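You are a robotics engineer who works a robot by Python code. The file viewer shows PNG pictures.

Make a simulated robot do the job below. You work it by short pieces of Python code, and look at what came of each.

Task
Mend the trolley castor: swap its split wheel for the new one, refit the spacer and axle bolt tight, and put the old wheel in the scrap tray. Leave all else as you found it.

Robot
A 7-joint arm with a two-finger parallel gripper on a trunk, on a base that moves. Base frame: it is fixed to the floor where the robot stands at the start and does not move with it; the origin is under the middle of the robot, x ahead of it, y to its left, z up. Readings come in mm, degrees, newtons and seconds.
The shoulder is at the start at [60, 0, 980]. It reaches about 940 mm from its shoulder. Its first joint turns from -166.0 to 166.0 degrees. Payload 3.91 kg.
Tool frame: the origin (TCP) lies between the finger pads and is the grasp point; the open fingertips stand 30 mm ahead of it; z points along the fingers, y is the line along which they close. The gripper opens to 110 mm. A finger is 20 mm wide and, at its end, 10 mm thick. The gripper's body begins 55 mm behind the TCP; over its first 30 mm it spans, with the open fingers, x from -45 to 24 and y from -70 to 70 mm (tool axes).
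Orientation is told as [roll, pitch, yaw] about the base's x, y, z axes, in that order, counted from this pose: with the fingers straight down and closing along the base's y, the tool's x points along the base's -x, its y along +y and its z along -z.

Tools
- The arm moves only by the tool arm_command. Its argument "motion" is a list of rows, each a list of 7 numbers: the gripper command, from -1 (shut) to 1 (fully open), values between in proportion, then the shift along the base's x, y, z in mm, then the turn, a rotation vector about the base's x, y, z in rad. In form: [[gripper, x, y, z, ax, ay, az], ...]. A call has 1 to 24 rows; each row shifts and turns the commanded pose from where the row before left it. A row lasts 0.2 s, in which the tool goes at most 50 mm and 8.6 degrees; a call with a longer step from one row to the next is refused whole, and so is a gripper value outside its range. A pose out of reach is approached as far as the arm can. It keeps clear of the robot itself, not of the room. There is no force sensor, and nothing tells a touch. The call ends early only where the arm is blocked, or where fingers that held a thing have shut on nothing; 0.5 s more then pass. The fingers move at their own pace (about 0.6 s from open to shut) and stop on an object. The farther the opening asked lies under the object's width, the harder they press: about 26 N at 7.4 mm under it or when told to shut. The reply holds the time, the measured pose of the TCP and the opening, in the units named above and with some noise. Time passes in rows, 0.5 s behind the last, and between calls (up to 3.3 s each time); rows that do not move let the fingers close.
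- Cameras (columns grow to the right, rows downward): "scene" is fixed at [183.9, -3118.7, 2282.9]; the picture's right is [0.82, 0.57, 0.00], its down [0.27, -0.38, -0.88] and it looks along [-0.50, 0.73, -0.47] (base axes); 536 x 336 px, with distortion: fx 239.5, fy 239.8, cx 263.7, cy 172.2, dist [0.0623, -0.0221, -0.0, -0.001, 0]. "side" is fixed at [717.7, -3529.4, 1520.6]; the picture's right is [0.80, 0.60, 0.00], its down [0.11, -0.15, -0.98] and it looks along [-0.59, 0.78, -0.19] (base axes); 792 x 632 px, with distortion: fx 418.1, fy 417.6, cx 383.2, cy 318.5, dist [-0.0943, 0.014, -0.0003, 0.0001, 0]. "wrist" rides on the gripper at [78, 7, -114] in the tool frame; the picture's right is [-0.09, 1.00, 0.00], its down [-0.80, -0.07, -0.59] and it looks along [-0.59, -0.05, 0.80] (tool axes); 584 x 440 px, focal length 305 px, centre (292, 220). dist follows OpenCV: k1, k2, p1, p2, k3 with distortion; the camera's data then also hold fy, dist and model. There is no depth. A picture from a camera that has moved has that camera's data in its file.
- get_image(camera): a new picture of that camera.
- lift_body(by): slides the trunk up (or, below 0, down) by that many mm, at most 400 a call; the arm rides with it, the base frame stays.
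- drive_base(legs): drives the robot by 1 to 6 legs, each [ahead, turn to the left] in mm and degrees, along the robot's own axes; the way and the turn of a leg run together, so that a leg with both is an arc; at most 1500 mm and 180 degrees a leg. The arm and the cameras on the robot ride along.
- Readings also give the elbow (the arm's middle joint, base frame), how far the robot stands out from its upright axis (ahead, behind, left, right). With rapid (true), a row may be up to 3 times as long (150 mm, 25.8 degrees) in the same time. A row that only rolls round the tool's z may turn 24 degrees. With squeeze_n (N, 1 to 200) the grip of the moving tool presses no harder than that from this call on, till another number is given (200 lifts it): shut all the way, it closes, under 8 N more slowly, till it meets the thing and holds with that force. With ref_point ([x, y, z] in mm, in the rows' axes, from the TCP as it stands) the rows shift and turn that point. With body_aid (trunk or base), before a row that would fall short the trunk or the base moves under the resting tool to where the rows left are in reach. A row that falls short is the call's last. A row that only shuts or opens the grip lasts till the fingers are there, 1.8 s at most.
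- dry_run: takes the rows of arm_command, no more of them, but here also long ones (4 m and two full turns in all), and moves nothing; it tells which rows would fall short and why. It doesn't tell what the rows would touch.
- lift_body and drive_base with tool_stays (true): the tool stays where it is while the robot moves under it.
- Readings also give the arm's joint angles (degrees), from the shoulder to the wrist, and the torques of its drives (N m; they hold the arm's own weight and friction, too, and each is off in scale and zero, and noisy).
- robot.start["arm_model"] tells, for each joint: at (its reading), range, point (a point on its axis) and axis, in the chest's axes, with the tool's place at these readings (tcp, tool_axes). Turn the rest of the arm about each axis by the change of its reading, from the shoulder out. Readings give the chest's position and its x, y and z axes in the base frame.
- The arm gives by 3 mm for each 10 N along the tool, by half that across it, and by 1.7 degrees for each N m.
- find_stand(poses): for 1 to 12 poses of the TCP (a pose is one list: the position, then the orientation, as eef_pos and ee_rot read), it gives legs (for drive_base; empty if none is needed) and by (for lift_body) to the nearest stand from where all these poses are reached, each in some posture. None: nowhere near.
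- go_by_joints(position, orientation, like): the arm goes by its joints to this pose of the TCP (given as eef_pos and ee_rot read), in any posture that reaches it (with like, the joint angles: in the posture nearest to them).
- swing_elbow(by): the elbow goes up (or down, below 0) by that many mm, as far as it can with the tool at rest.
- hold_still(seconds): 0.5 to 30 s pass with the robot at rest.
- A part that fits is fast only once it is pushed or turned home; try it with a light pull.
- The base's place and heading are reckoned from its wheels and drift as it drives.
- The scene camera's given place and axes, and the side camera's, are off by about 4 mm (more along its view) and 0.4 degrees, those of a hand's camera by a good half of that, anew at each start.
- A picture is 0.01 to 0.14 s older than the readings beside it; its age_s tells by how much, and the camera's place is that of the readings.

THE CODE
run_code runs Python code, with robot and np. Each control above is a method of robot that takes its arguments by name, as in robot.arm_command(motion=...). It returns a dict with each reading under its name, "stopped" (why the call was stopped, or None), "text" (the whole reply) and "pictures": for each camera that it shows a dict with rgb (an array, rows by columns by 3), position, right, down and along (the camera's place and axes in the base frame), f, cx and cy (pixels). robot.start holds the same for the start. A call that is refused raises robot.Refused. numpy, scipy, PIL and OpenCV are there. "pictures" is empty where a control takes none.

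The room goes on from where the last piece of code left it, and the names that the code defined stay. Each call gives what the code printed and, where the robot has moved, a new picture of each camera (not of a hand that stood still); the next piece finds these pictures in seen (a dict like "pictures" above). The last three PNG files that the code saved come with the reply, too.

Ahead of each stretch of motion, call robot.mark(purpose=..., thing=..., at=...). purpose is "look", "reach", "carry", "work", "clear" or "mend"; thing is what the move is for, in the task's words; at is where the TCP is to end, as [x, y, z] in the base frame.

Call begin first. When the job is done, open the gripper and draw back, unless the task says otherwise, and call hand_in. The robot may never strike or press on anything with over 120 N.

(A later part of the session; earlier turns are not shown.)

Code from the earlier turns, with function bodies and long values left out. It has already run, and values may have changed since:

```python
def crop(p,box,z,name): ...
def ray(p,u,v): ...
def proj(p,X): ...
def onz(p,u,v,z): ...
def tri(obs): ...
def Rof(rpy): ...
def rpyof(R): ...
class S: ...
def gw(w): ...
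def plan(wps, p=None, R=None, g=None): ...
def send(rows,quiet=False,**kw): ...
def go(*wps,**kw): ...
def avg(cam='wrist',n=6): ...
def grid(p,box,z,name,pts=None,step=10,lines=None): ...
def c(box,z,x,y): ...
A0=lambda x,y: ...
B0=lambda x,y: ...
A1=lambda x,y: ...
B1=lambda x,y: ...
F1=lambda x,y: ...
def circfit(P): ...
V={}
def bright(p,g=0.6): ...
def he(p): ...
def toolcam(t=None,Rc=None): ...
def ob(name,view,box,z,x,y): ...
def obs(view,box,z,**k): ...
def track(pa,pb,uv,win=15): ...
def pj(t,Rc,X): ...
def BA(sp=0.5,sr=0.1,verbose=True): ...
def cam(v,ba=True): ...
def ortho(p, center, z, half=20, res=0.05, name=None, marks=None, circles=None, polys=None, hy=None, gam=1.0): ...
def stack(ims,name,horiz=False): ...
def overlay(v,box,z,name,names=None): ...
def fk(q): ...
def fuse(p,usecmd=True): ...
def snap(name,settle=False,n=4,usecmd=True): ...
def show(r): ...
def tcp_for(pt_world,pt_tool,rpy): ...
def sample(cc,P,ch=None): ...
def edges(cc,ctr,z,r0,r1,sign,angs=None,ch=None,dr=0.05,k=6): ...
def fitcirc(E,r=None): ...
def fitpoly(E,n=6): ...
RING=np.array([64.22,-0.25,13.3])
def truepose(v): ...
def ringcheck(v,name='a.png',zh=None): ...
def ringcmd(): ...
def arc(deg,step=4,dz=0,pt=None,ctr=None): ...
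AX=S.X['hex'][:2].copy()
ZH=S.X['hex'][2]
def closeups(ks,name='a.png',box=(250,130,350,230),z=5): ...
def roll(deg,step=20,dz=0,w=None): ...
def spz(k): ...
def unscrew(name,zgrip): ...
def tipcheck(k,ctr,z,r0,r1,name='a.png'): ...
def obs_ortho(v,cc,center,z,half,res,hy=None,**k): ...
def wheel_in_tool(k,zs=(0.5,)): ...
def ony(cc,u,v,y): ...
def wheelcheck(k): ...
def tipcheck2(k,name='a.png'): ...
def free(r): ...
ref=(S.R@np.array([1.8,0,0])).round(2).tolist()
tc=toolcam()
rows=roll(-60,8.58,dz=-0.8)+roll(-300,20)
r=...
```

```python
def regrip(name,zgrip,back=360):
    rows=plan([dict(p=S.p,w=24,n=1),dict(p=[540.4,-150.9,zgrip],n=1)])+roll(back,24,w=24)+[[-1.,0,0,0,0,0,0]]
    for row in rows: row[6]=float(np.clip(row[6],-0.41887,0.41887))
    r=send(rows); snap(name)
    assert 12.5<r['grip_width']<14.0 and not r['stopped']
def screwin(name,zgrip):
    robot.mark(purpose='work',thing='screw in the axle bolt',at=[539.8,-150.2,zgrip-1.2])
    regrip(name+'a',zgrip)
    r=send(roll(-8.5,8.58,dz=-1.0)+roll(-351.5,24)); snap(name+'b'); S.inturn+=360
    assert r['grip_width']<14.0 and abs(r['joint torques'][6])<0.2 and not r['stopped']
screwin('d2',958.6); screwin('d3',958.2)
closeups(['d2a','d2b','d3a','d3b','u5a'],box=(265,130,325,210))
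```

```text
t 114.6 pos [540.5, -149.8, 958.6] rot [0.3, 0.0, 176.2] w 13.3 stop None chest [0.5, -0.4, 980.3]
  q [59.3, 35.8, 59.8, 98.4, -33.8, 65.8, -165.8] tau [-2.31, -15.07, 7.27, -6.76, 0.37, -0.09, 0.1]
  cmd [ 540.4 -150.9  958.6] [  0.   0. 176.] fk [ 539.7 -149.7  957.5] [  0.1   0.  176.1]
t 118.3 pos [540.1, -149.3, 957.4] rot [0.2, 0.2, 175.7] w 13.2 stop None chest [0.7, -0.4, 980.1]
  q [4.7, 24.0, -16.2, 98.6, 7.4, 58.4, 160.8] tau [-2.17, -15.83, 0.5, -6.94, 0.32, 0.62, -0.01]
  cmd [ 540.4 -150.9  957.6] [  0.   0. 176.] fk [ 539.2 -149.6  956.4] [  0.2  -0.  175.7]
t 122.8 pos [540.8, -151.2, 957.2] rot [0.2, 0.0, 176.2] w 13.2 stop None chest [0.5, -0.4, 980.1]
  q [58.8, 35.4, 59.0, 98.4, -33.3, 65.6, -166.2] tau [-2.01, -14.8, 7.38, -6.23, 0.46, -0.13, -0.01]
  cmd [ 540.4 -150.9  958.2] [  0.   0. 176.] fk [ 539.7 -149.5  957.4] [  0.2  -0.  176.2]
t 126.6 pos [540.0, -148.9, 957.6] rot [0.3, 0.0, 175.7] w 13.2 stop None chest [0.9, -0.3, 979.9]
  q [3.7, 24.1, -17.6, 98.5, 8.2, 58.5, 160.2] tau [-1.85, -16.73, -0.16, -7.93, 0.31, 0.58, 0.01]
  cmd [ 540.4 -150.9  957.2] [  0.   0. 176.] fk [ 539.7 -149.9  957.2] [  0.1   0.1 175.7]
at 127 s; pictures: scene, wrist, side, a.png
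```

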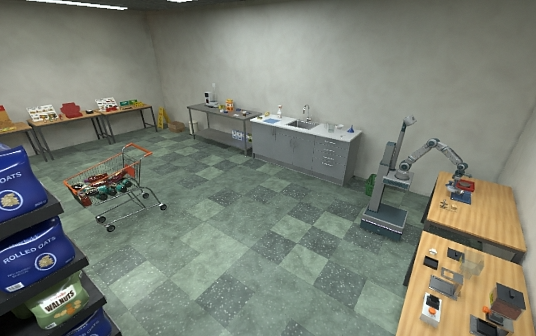

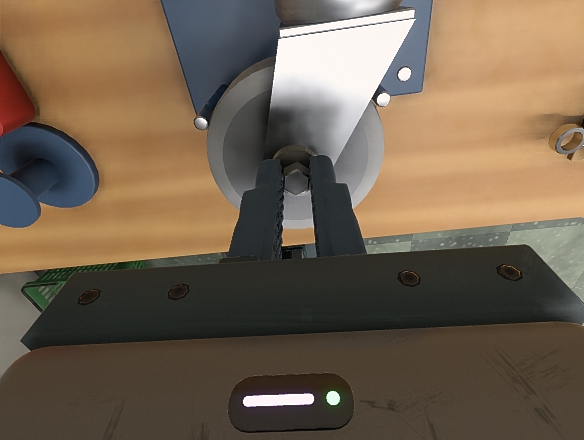

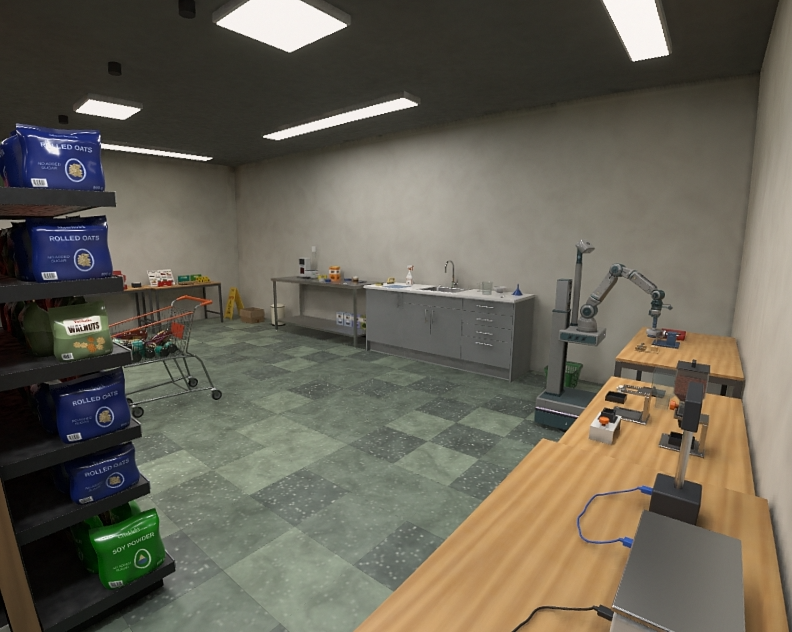

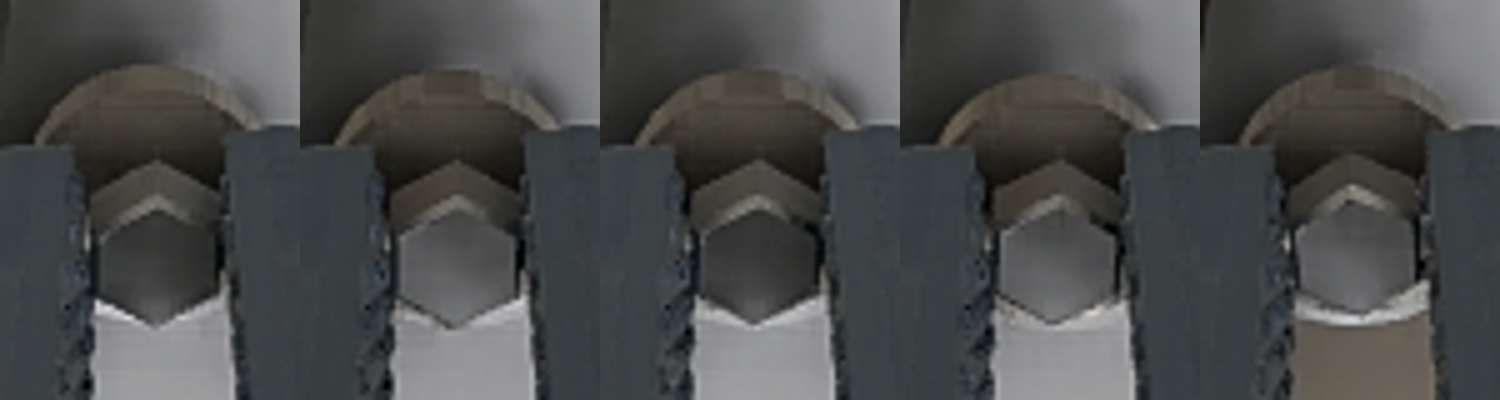

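```python
screwin('d4',958.0)
robot.mark(purpose='work',thing='screw in the axle bolt',at=[539.8,-150.2,957])
regrip('d5a',958.0)
r=send(roll(-8.5,8.58,dz=-0.9)+roll(-171.5,24)); snap('d5b'); S.inturn+=180
closeups(['d4a','d4b','d5a','d5b','w15'],box=(265,130,325,210))
```

```text
t 131.1 pos [539.5, -150.3, 957.7] rot [0.2, -0.2, 176.2] w 13.6 stop None chest [0.6, -0.3, 979.8]
  q [58.9, 35.6, 59.3, 98.3, -33.5, 66.0, -166.1] tau [-1.8, -15.04, 7.12, -6.24, 0.46, 0.02, 0.04]
  cmd [ 540.4 -150.9  958. ] [  0.   0. 176.] fk [ 539.3 -149.4  957.6] [  0.2  -0.3 176.3]
t 134.7 pos [540.9, -150.7, 955.8] rot [0.1, -0.1, 176.0] w 13.2 stop None chest [0.6, -0.5, 979.5]
  q [3.1, 24.3, -18.4, 98.4, 8.6, 58.8, 159.6] tau [-2.98, -16.22, 0.93, -8.52, 0.56, 0.18, 0.04]
  cmd [ 540.4 -150.9  957. ] [  0.   0. 176.] fk [ 539.4 -149.7  956.7] [  0.1  -0.1 175.9]
t 139.3 pos [540.1, -151.1, 957.9] rot [0.0, -0.3, 176.1] w 13.2 stop None chest [0.5, -0.3, 980.0]
  q [59.3, 35.8, 59.6, 98.3, -33.5, 66.0, -166.1] tau [-1.48, -15.1, 7.05, -6.79, 0.29, -0.09, 0.07]
  cmd [ 540.4 -150.9  958. ] [  0.   0. 176.] fk [ 538.9 -150.6  957.3] [ -0.   -0.2 176.1]
t 141.6 pos [540.8, -150.0, 957.6] rot [-0.1, -0.3, -4.1] w 12.1 stop None chest [0.7, -0.3, 980.4]
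  q [31.5, 24.1, 18.5, 98.7, -8.9, 58.2, -5.7] tau [-1.37, -15.44, 2.69, -6.62, 0.31, 0.54, 0.03]
  cmd [ 540.4 -150.9  957.1] [ 0.  0. -4.] fk [ 539.9 -149.6  956.9] [-0.2 -0.4 -4.2]
at 142 s; pictures: scene, wrist, side, a.png
```

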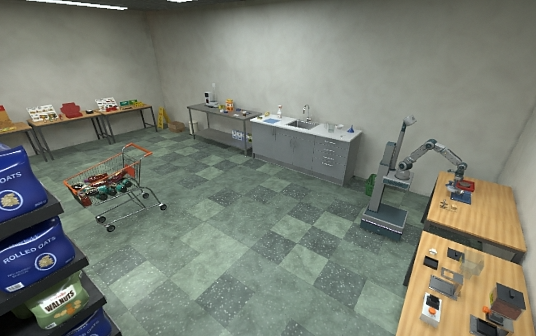

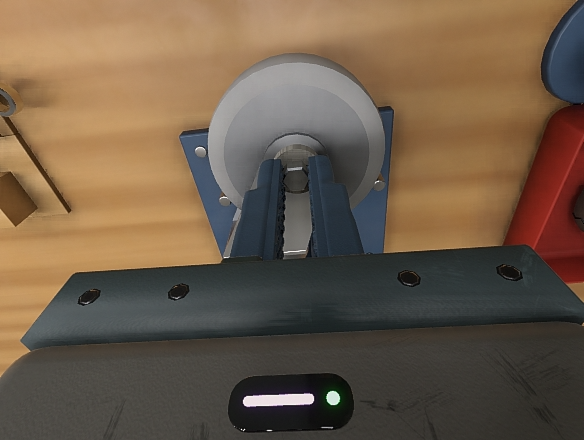

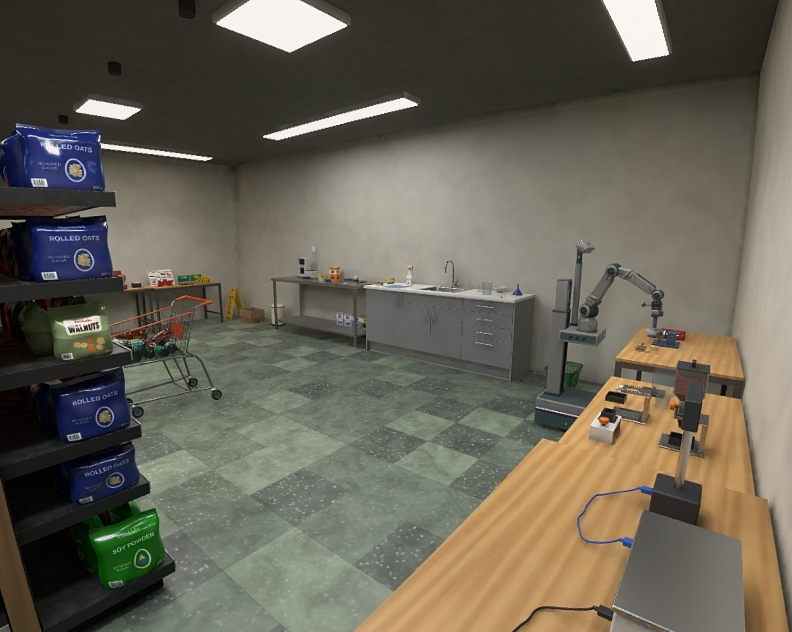

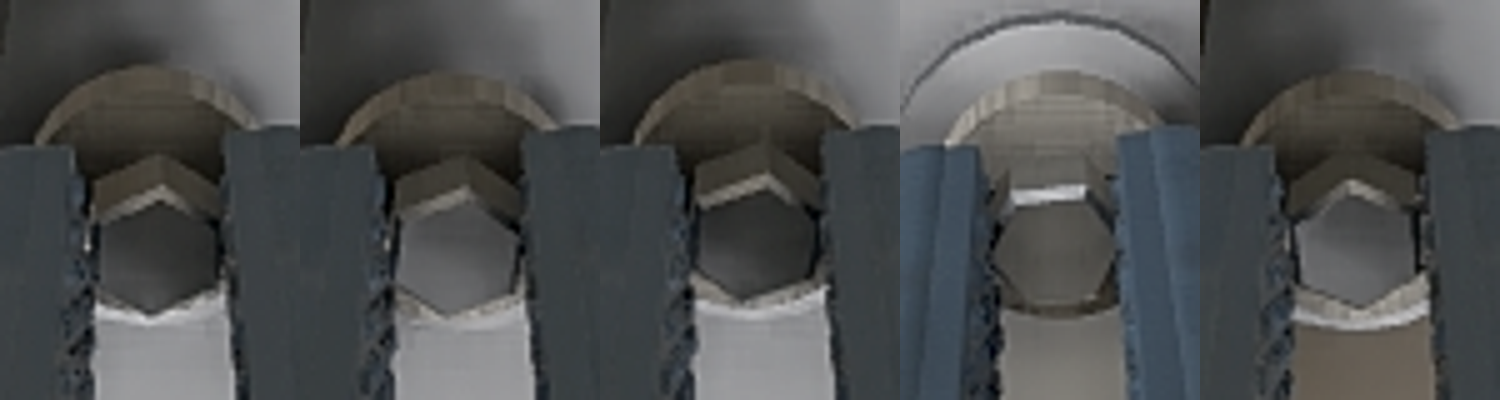

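```python
ims=[]
for k in ('w14','u4a','d4b','d5a','d5b'):
    c_=cam(k)
    yaw=V[k]['rot'][2]
    fk_=fitcirc(edges(c_,AX,920,16,20,0,np.arange(158,202,2) if abs(yaw)>90 else np.arange(125,215,2)),17.8)
    hx=fitpoly(edges(c_,AX,932.3,4.3,8,0))
    print(k,'fork tip',fk_,'hex',hx)
    ims.append(ortho(c_,AX,932.3,half=22,hy=9,res=0.06,gam=0.7,circles=[(*hx[:2],hx[2])],marks=[AX]))
stack(ims,'a.png',True)
p=avg('wrist',10); crop(bright(p,0.7),(270,125,322,205),12,'b.png')
```

```text
w14 fork tip [ 541.31 -150.54   17.8     0.02] hex [ 540.75 -150.68    6.45   -4.      0.13]
u4a fork tip [ 541.33 -150.44   17.8     0.03] hex [ 539.36 -150.15    5.93   -3.89    0.33]
d4b fork tip [ 505.93 -147.51   17.8     0.34] hex [ 539.99 -150.24    6.53  -16.38    0.19]
d5a fork tip [ 506.12 -147.53   17.8     0.29] hex [ 539.32 -150.7     6.29  -15.55    0.48]
d5b fork tip [ 539.32 -149.95   17.8     0.08] hex [ 540.51 -150.1     5.76   24.63    0.2 ]
at 142 s; pictures: a.png, b.png
```

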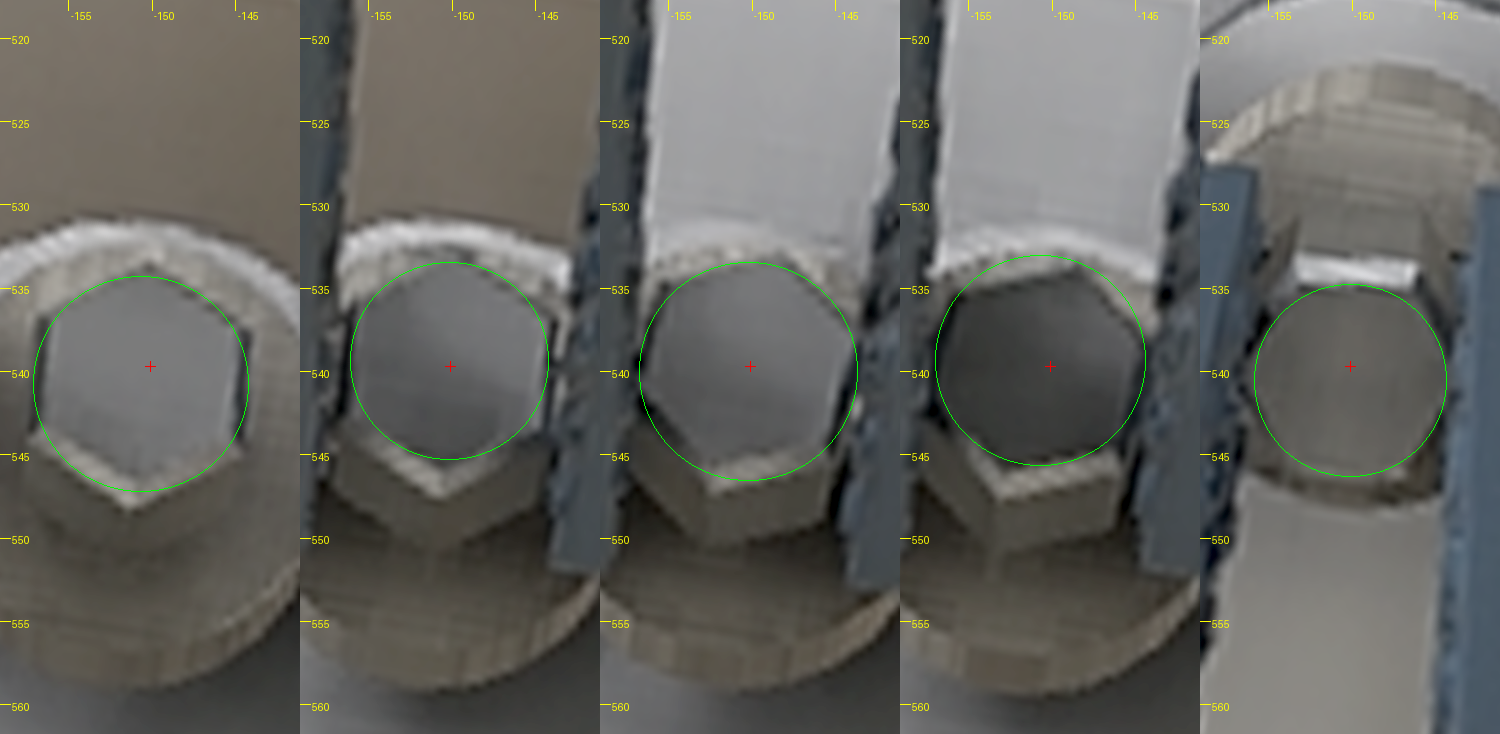

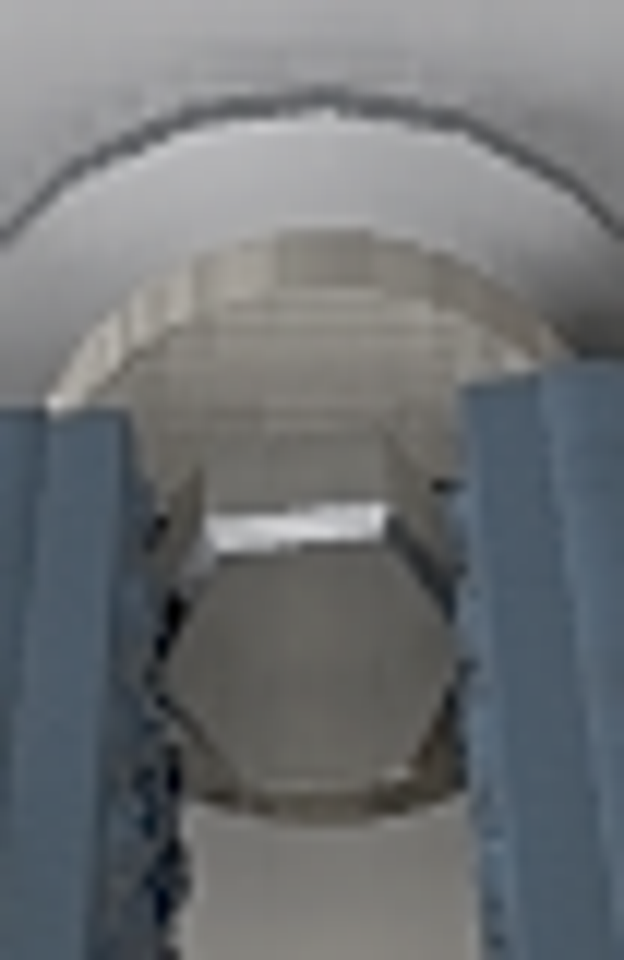

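```python
def hexrel(k,z=24.3):
    tc=toolcam(); tc['rgb']=V[k]['rgb']; h=fitpoly(edges(tc,[0,0],z,4.3,8,0)); return h
def stepin(prefix,n,deg=45):
    ks=[]; prev=hexrel(S.lastview)[3]
    for i in range(n):
        r=send(roll(-deg,23)); k='%s%d'%(prefix,i); snap(k); ks.append(k); S.inturn+=deg; S.lastview=k
        h=hexrel(k); dd=(h[3]-prev+30)%60-30; prev=h[3]; print('   ',k,S.inturn,'hex in tool',h,'slip',round(dd,1))
        if abs(dd)>8 or abs(r['joint torques'][6])>0.15 or r['stopped']: break
    return ks
S.lastview='d5b'
ks=stepin('e',4)
closeups(['d5b']+ks,box=(265,130,325,210))
```

```text
t 142.4 pos [540.7, -150.1, 957.4] rot [0.3, -0.3, -49.2] w 12.1 stop None chest [0.8, -0.5, 980.4]
  q [24.0, 23.4, 8.6, 98.7, -4.0, 57.9, 35.2] tau [-1.91, -15.01, 2.96, -6.28, 0.46, 1.02, 0.03]
  cmd [ 540.4 -150.9  957.1] [  0.   0. -49.] fk [ 539.5 -150.   956.5] [  0.2  -0.2 -49.2]
    e0 1665 hex in tool [  0.02  -0.01   5.84 -28.87   0.16] slip 0.3
t 143.1 pos [540.6, -150.1, 957.3] rot [0.2, 0.0, -94.0] w 12.0 stop None chest [0.8, -0.3, 980.4]
  q [16.6, 23.2, -1.0, 98.7, 0.5, 57.8, 76.3] tau [-1.96, -14.92, 1.67, -5.96, 0.49, 0.95, 0.06]
  cmd [ 540.4 -150.9  957.1] [  0.   0. -94.] fk [ 539.3 -150.3  956.6] [  0.3  -0.  -94.1]
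    e1 1710 hex in tool [ 0.34  0.06  5.73 29.13  0.09] slip -2.0
t 144.0 pos [540.6, -150.1, 957.1] rot [0.2, -0.1, -139.2] w 12.0 stop None chest [1.5, 0.3, 979.5]
  q [10.8, 23.5, -8.4, 98.5, 3.8, 58.2, 118.8] tau [-2.37, -15.87, 1.28, -7.15, 0.29, 0.16, 0.05]
  cmd [ 540.4 -150.9  957.1] [   0.    0. -139.] fk [ 539.5 -150.2  956.7] [   0.1   -0.1 -139.3]
    e2 1755 hex in tool [ 0.37  0.08  5.71 28.72  0.13] slip -0.4
t 144.8 pos [540.7, -150.1, 957.1] rot [-0.1, -0.1, 176.1] w 12.9 stop None chest [1.5, 0.1, 979.5]
  q [3.4, 24.3, -18.0, 98.3, 8.5, 58.9, 159.4] tau [-2.33, -15.78, 0.54, -8.31, 0.59, 0.03, 0.17]
  cmd [ 540.4 -150.9  957.1] [  0.   0. 176.] fk [ 539.7 -149.4  956.9] [ -0.   -0.2 176.3]
    e3 1800 hex in tool [ 0.05  0.09  5.94 15.56  0.23] slip -13.2
at 145 s; pictures: scene, wrist, side, a.png
```

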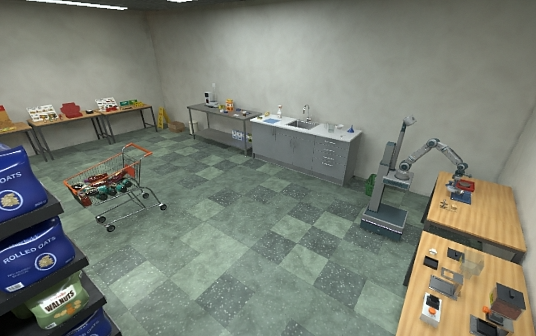

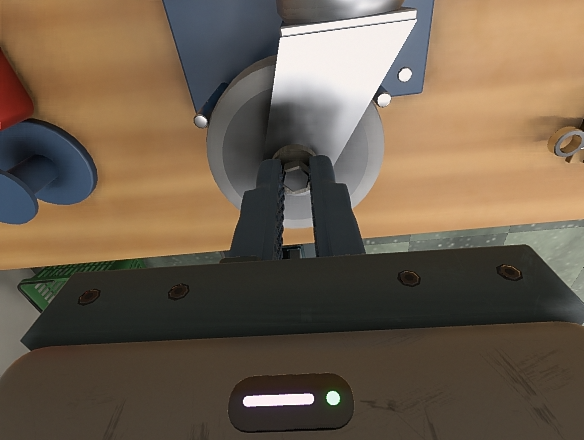

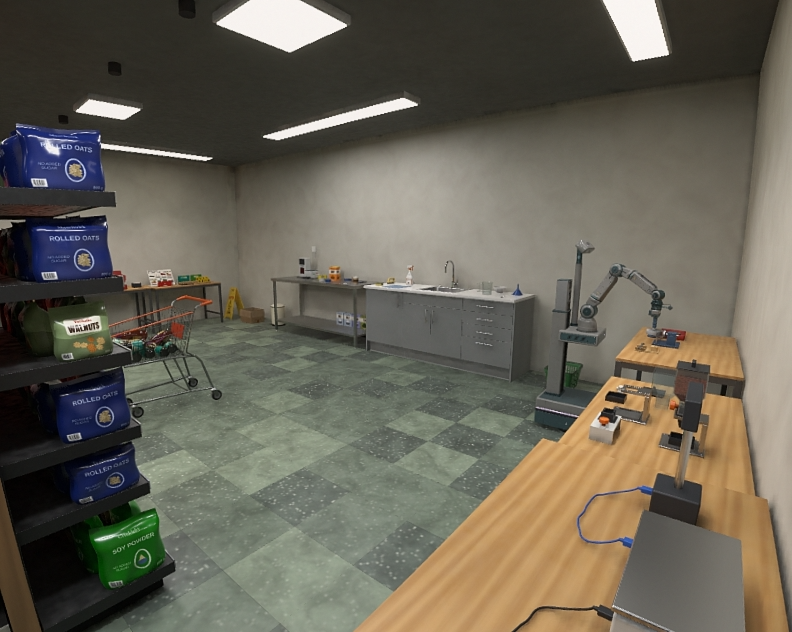

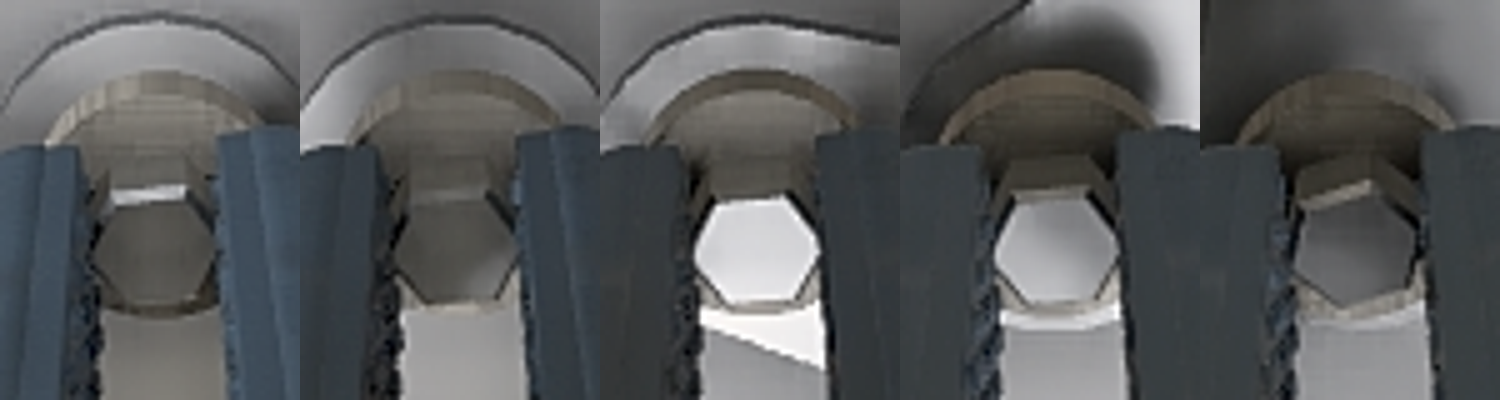

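```python
robot.mark(purpose='clear',thing='axle bolt',at=[540,-151,980])
r=go(dict(w=30,n=1)); snap('f0')
c_=cam('f0'); print('hex',fitpoly(edges(c_,AX,932.2,4.3,8,0)))
robot.mark(purpose='reach',thing='spanner',at=[489,-417,863])
rows=plan([dict(p=S.p+[0,0,22]),dict(p=[520,-260,985],rpy=[0,0,-142]),dict(p=[490,-410,915],rpy=[0,0,-96]),dict(p=[489.2,-417.5,893],rpy=[0,0,-93.5])])
r=send(rows); snap('f1')
stack([ortho(cam(k),(490,-430),846,half=20,hy=95,res=0.125,marks=[V[k]['eef']]) for k in ('w2','f1')],'a.png')
closeups(['w14','f0'],name='b.png',z=7)
```

```text
t 145.3 pos [539.9, -148.9, 957.4] rot [-0.1, -0.1, 176.1] w 29.9 stop None chest [1.6, 0.4, 979.5]
  q [3.4, 24.3, -18.0, 98.3, 8.5, 58.9, 159.5] tau [-0.46, -15.06, -0.14, -8.02, 0.01, 0.17, -0.01]
  cmd [ 540.4 -150.9  957.1] [  0.   0. 176.] fk [ 539.7 -149.4  956.9] [ -0.   -0.2 176.2]
hex [ 540.34 -150.87    6.48  -19.93    0.14]
t 148.6 pos [488.0, -415.9, 893.1] rot [0.2, 0.1, -93.2] w 29.9 stop None chest [0.3, 0.7, 981.7]
  q [42.7, 40.7, -2.3, 80.0, 2.0, 59.2, 47.7] tau [-0.9, -20.16, 0.39, -7.82, -0.03, -0.04, 0.05]
  cmd [ 489.2 -417.5  893. ] [  0.    0.  -93.5] fk [ 488.6 -415.7  892.5] [  0.2   0.1 -93.2]
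at 149 s; pictures: scene, wrist, side, a.png, b.png
```

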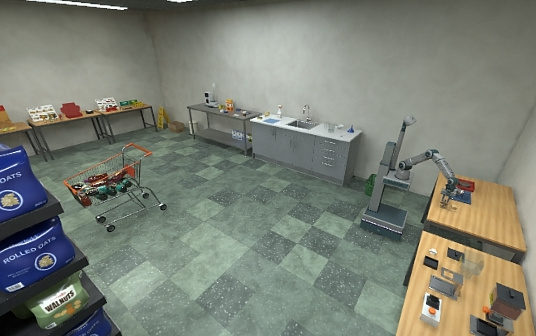

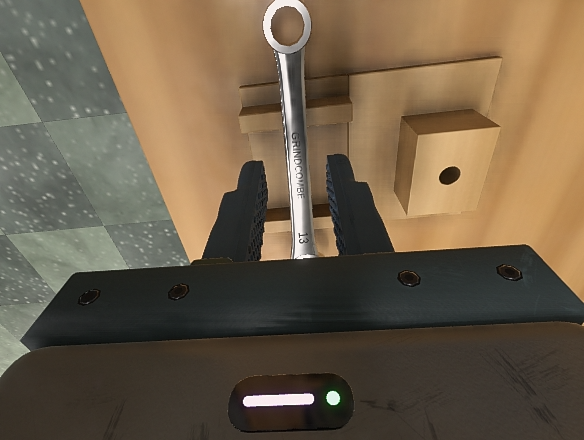

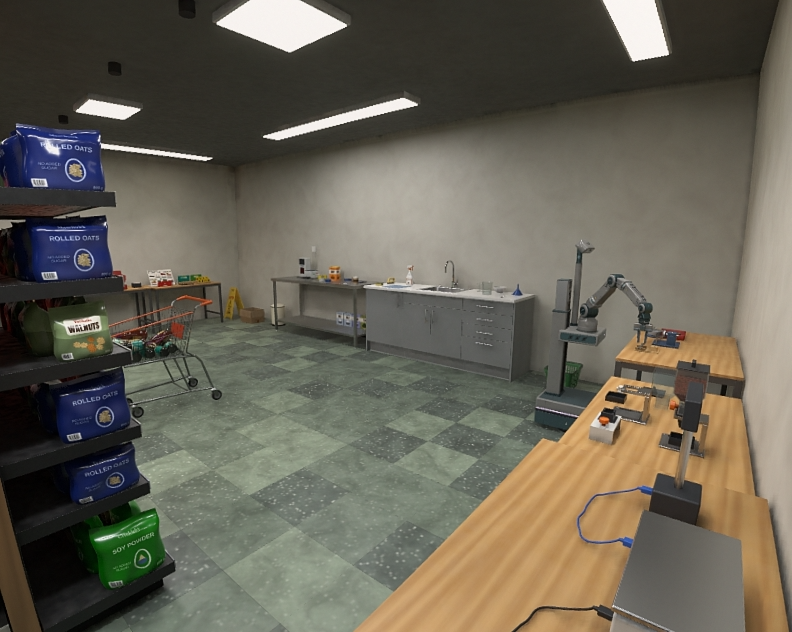

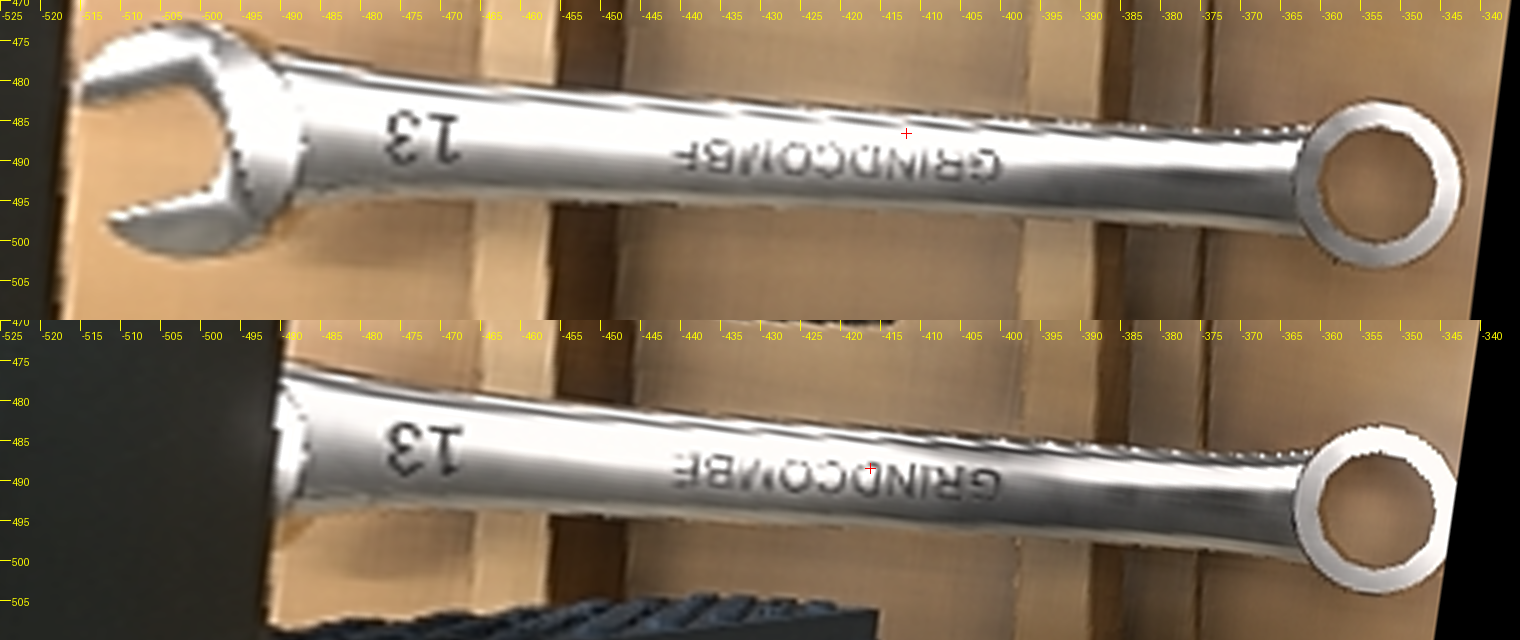

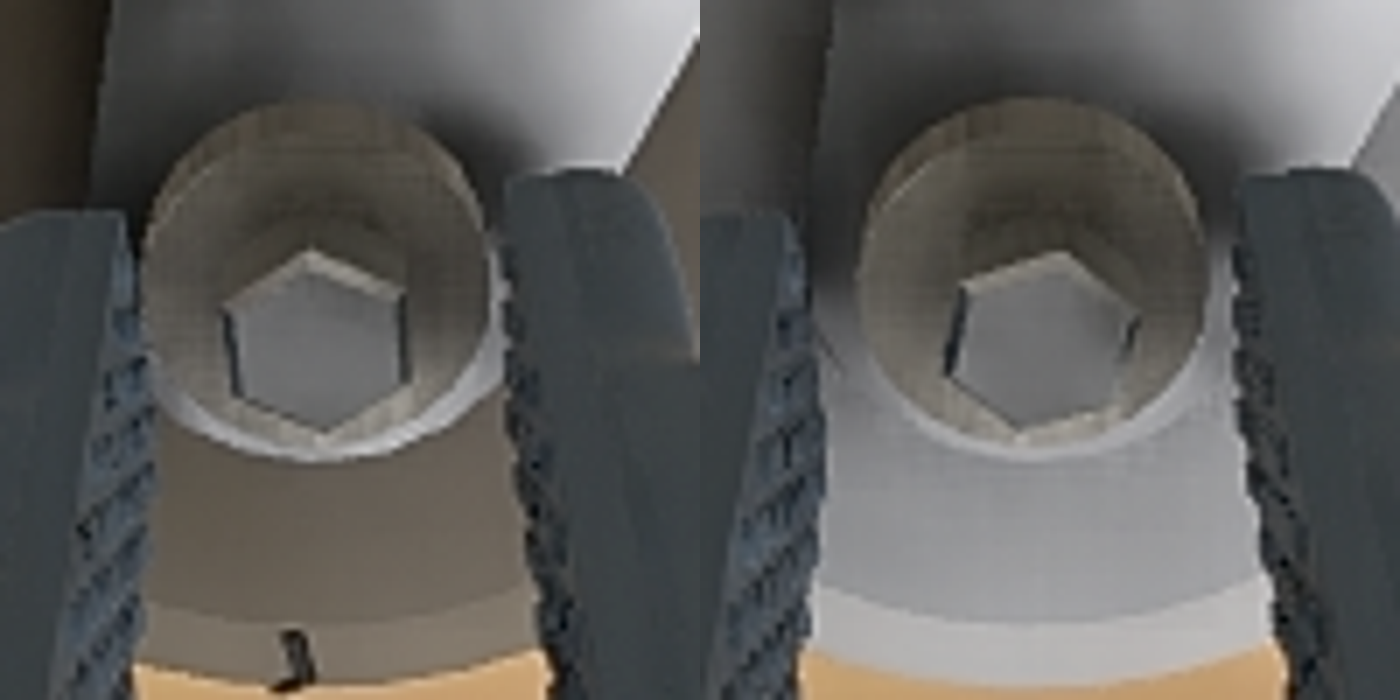

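```python
r=go(dict(p=[489.3,-418,863.5],rpy=[0,0,-94.1],n=2),dict(w=0,n=1)); snap('f2'); S.sp_home=(S.p.copy(),rpyof(S.R))
assert 12<r['grip_width']<13.3
def ring_in_tool(k):
    tc=toolcam(); tc['rgb']=V[k]['rgb']; o=fitcirc(edges(tc,RING,13.3,9.2,11.4,0)); i=fitpoly(edges(tc,RING,13.3,6,8.3,0),12); print(k,'ring outer',o,'inner',i); return o,i
o6,_=ring_in_tool('w6'); o,i=ring_in_tool('f2')
zt=V['f2']['eef'][2]-849.2; print(zt)
RING=S.t+(np.r_[i[:2],13.3]-S.t)*(zt-S.t[2])/(13.3-S.t[2]); print(RING)
YAW=-111.
tgt=tcp_for([*AX,ZH+14.5],RING,[0,0,YAW])+[0.3,-0.9,0.3]
robot.mark(purpose='carry',thing='spanner to the axle bolt',at=(tgt-[0,0,10]).round(1).tolist())
r=go(dict(p=S.p+[0,0,25]),dict(p=[495,-360,955],rpy=[0,0,-99]),dict(p=tgt+[-2,-14,12],rpy=[0,0,YAW+1]),dict(p=tgt,rpy=[0,0,YAW],n=2)); snap('f3')
ring_in_tool('f3'); rw,hx=ringcheck('f3')
```

```text
t 149.8 pos [488.6, -415.6, 862.0] rot [0.2, 0.1, -93.8] w 12.7 stop None chest [0.6, 0.6, 981.7]
  q [42.5, 42.9, -2.6, 81.4, 2.4, 55.7, 48.0] tau [-0.58, -20.44, 0.63, -7.69, -0.08, 0.14, -0.01]
  cmd [ 489.3 -418.   863.5] [  0.    0.  -94.1] fk [ 488.5 -415.5  861.9] [  0.2   0.1 -93.8]
w6 ring outer [64.05 -0.07 10.2   0.09] inner [64.07 -0.06  7.06 -1.05  0.08]
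f2 ring outer [64.22 -0.08 10.12  0.05] inner [64.17  0.02  7.11 -0.95  0.04]
13.144812475047956
[64.18  0.03 13.14]
t 152.2 pos [516.4, -207.7, 960.9] rot [0.2, 0.1, -110.6] w 12.7 stop None chest [0.6, 0.6, 981.3]
  q [21.8, 22.8, -3.7, 98.5, 1.8, 58.5, 84.6] tau [-0.3, -15.6, 0.65, -8.5, 0.03, 0.15, -0.04]
  cmd [ 517.  -210.9  960.2] [   0.    0. -111.] fk [ 515.6 -209.4  961.5] [   0.3    0.1 -110.8]
f3 ring outer [64.2  -0.04 10.12  0.07] inner [64.14 -0.04  7.    1.43  0.12]
ring in tool [64.13 -0.05  6.98  1.52  0.12] [64.21 -0.04 10.1   0.07]
ring top world [ 538.93 -149.37  947.94] bottom [ 538.96 -149.37  939.44]
hex [ 540.59 -149.93    5.63  -19.28    0.08]
spacer [ 538.53 -150.65   13.      0.35]
at 152 s; pictures: scene, wrist, side, a.png
```

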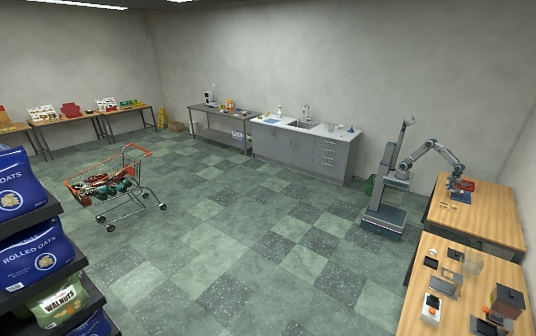

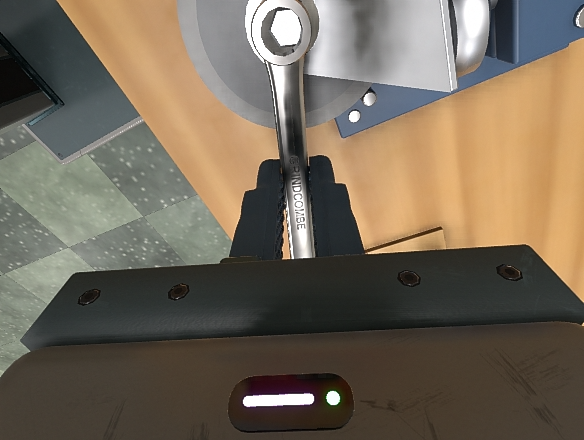

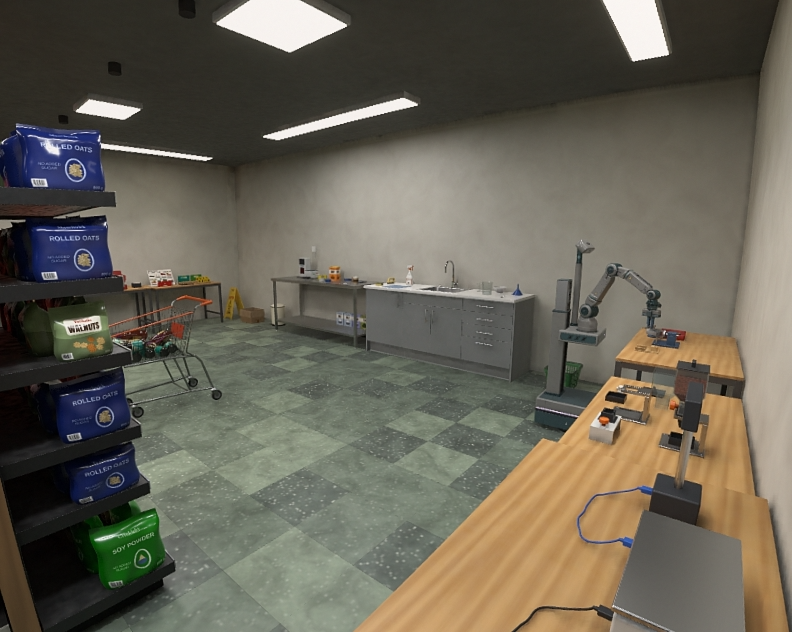

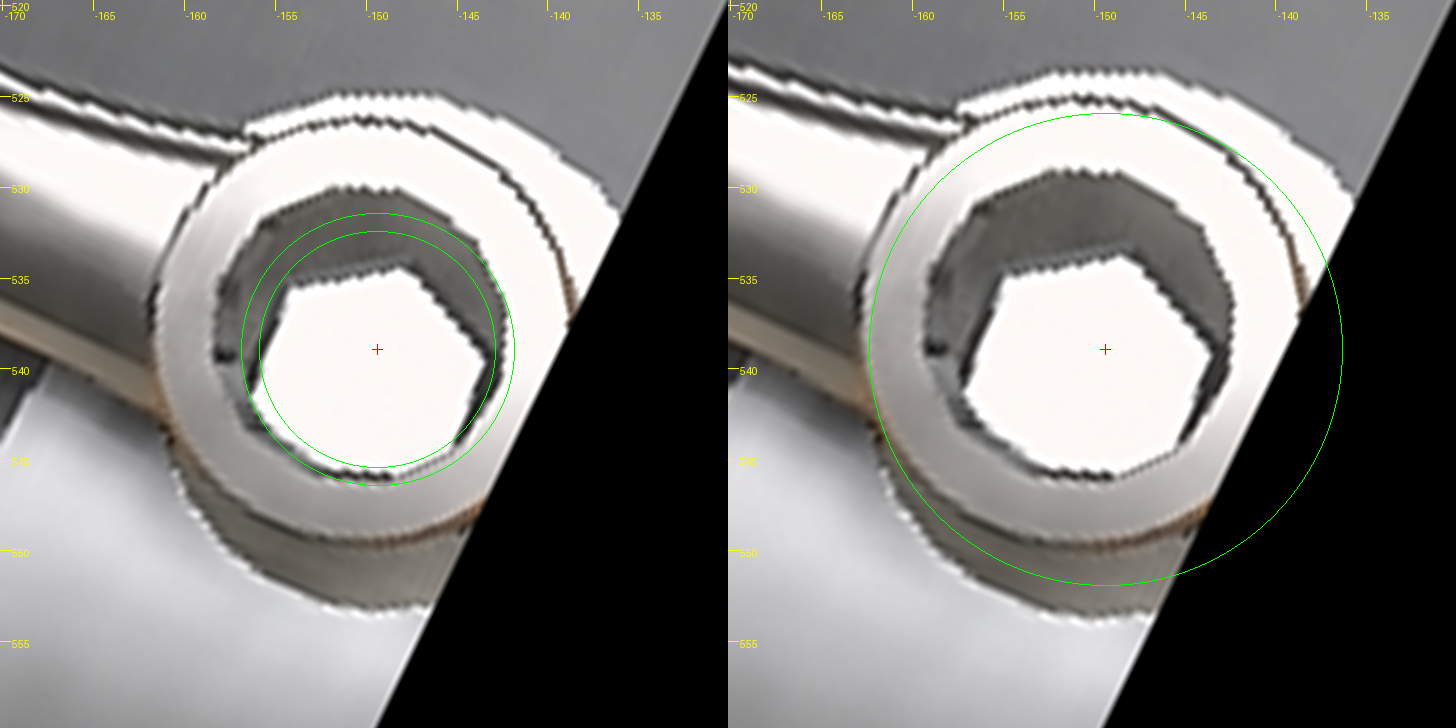

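```python
robot.mark(purpose='work',thing='spanner onto the axle bolt',at=(S.p+[1.6,-0.5,-12]).round(1).tolist())
r=go(dict(p=S.p+[1.55,-0.5,-3],n=2)); snap('f4'); rw,hx=ringcheck('f4')
```

```text
t 153.0 pos [518.7, -209.2, 957.8] rot [0.2, 0.1, -110.6] w 12.7 stop None chest [0.7, 0.7, 981.3]
  q [21.7, 23.4, -3.7, 98.4, 1.9, 58.1, 84.6] tau [-1.04, -16.1, 0.21, -8.18, -0.11, 0.03, -0.03]
  cmd [ 518.5 -211.4  957.2] [   0.    0. -111.] fk [ 517.7 -209.2  956.8] [   0.2    0.1 -110.7]
ring in tool [64.2   0.11  7.09 -1.54  0.04] [64.19 -0.02 10.11  0.06]
ring top world [ 540.94 -149.71  944.1 ] bottom [ 540.96 -149.71  935.6 ]
hex [ 540.08 -150.17    5.71  -19.61    0.05]
spacer [ 540.18 -149.81   13.      0.13]
at 153 s; pictures: scene, wrist, side, a.png
```

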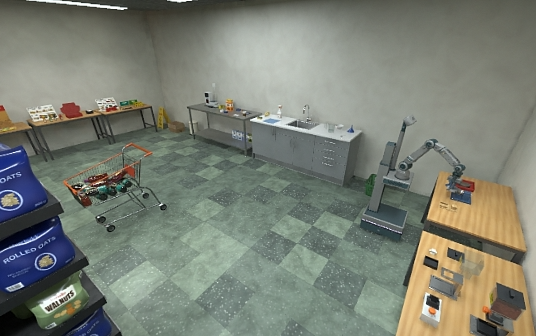

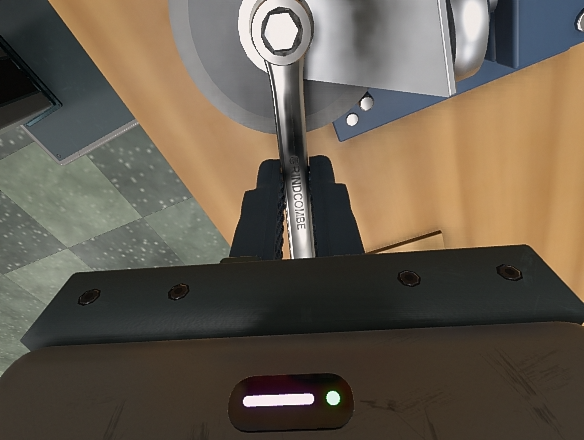

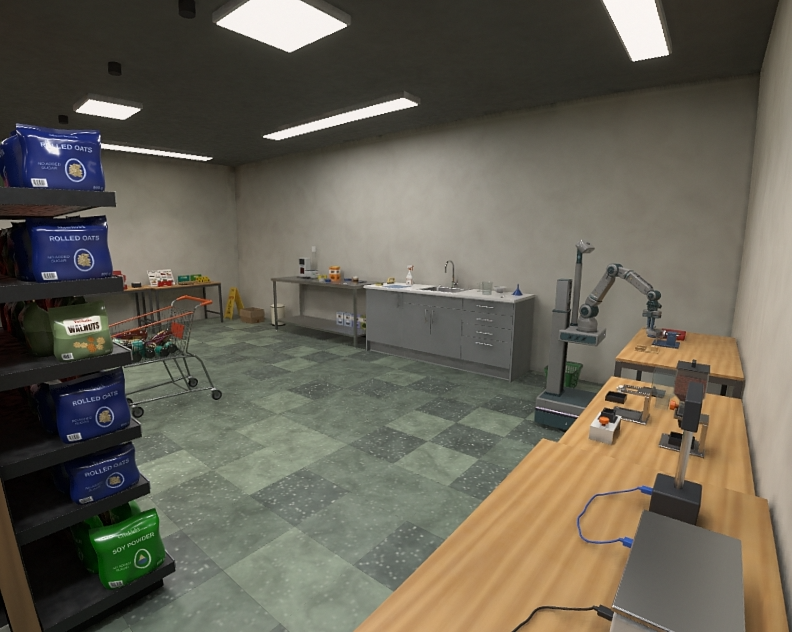

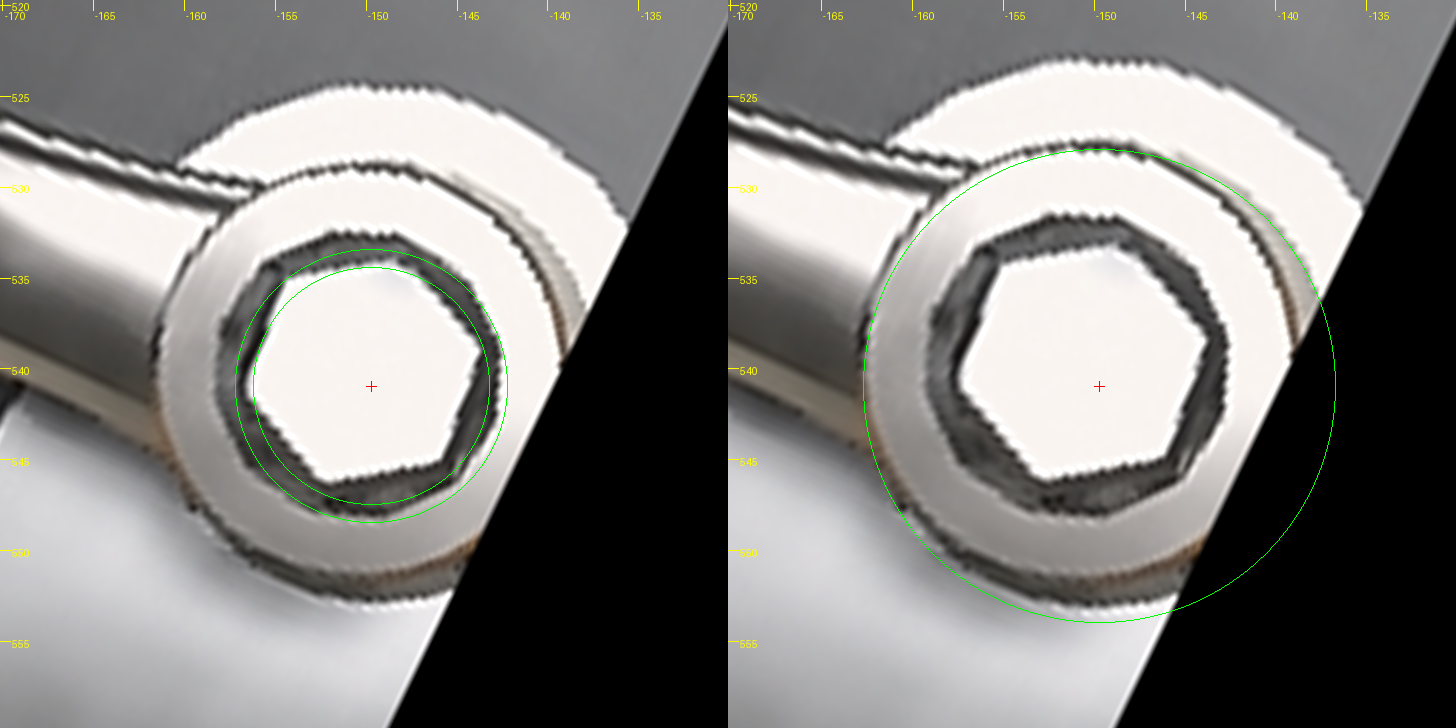

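```python
r=go(dict(p=S.p+[-0.6,-0.35,-0.8],n=1)); snap('f5'); rw,hx=ringcheck('f5','b.png')
e=hx[:2]-rw[:2]; print(e)
if np.linalg.norm(e)<0.7:
    r=go(dict(p=S.p+[e[0]*0.7,e[1]*0.7,-1.5],n=1),dict(p=S.p+[e[0]*0.7,e[1]*0.7,935.6-rw[2]],n=2)); snap('f6'); rw,hx=ringcheck('f6')
```

```text
t 153.4 pos [518.2, -210.4, 956.0] rot [0.2, 0.1, -110.6] w 12.7 stop None chest [0.6, 0.6, 981.3]
  q [21.8, 23.4, -3.7, 98.5, 1.9, 58.0, 84.5] tau [-0.45, -16.5, 0.12, -8.05, 0.04, -0.01, -0.01]
  cmd [ 517.9 -211.8  956.4] [   0.    0. -111.] fk [ 517.1 -209.9  956.2] [   0.2    0.1 -110.7]
ring in tool [64.19  0.11  7.07 -1.19  0.06] [64.2  -0.01 10.11  0.07]
ring top world [ 540.36 -150.45  943.17] bottom [ 540.38 -150.45  934.67]
hex [ 540.32 -150.49    5.7   -20.18    0.05]
spacer [ 540.15 -150.39   13.      0.11]
[-0.04 -0.04]
t 154.3 pos [518.0, -209.5, 948.3] rot [0.3, 0.2, -110.7] w 12.7 stop None chest [0.8, 0.7, 981.3]
  q [21.9, 23.9, -3.7, 99.1, 2.1, 56.8, 84.3] tau [-0.06, -15.69, -0.57, -7.83, -0.4, 0.23, -0.02]
  cmd [ 517.9 -211.8  948.8] [   0.    0. -111.] fk [ 517.2 -210.4  948.5] [   0.3    0.2 -110.7]
ring in tool [64.19  0.14  7.08 -1.41  0.06] [64.2   0.02 10.12  0.05]
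ring top world [ 540.41 -150.51  935.61] bottom [ 540.45 -150.5   927.11]
hex [ 540.25 -150.27    5.7   -20.      0.05]
spacer [ 540.26 -149.82   13.      0.09]
at 154 s; pictures: scene, wrist, side, b.png, a.png
```

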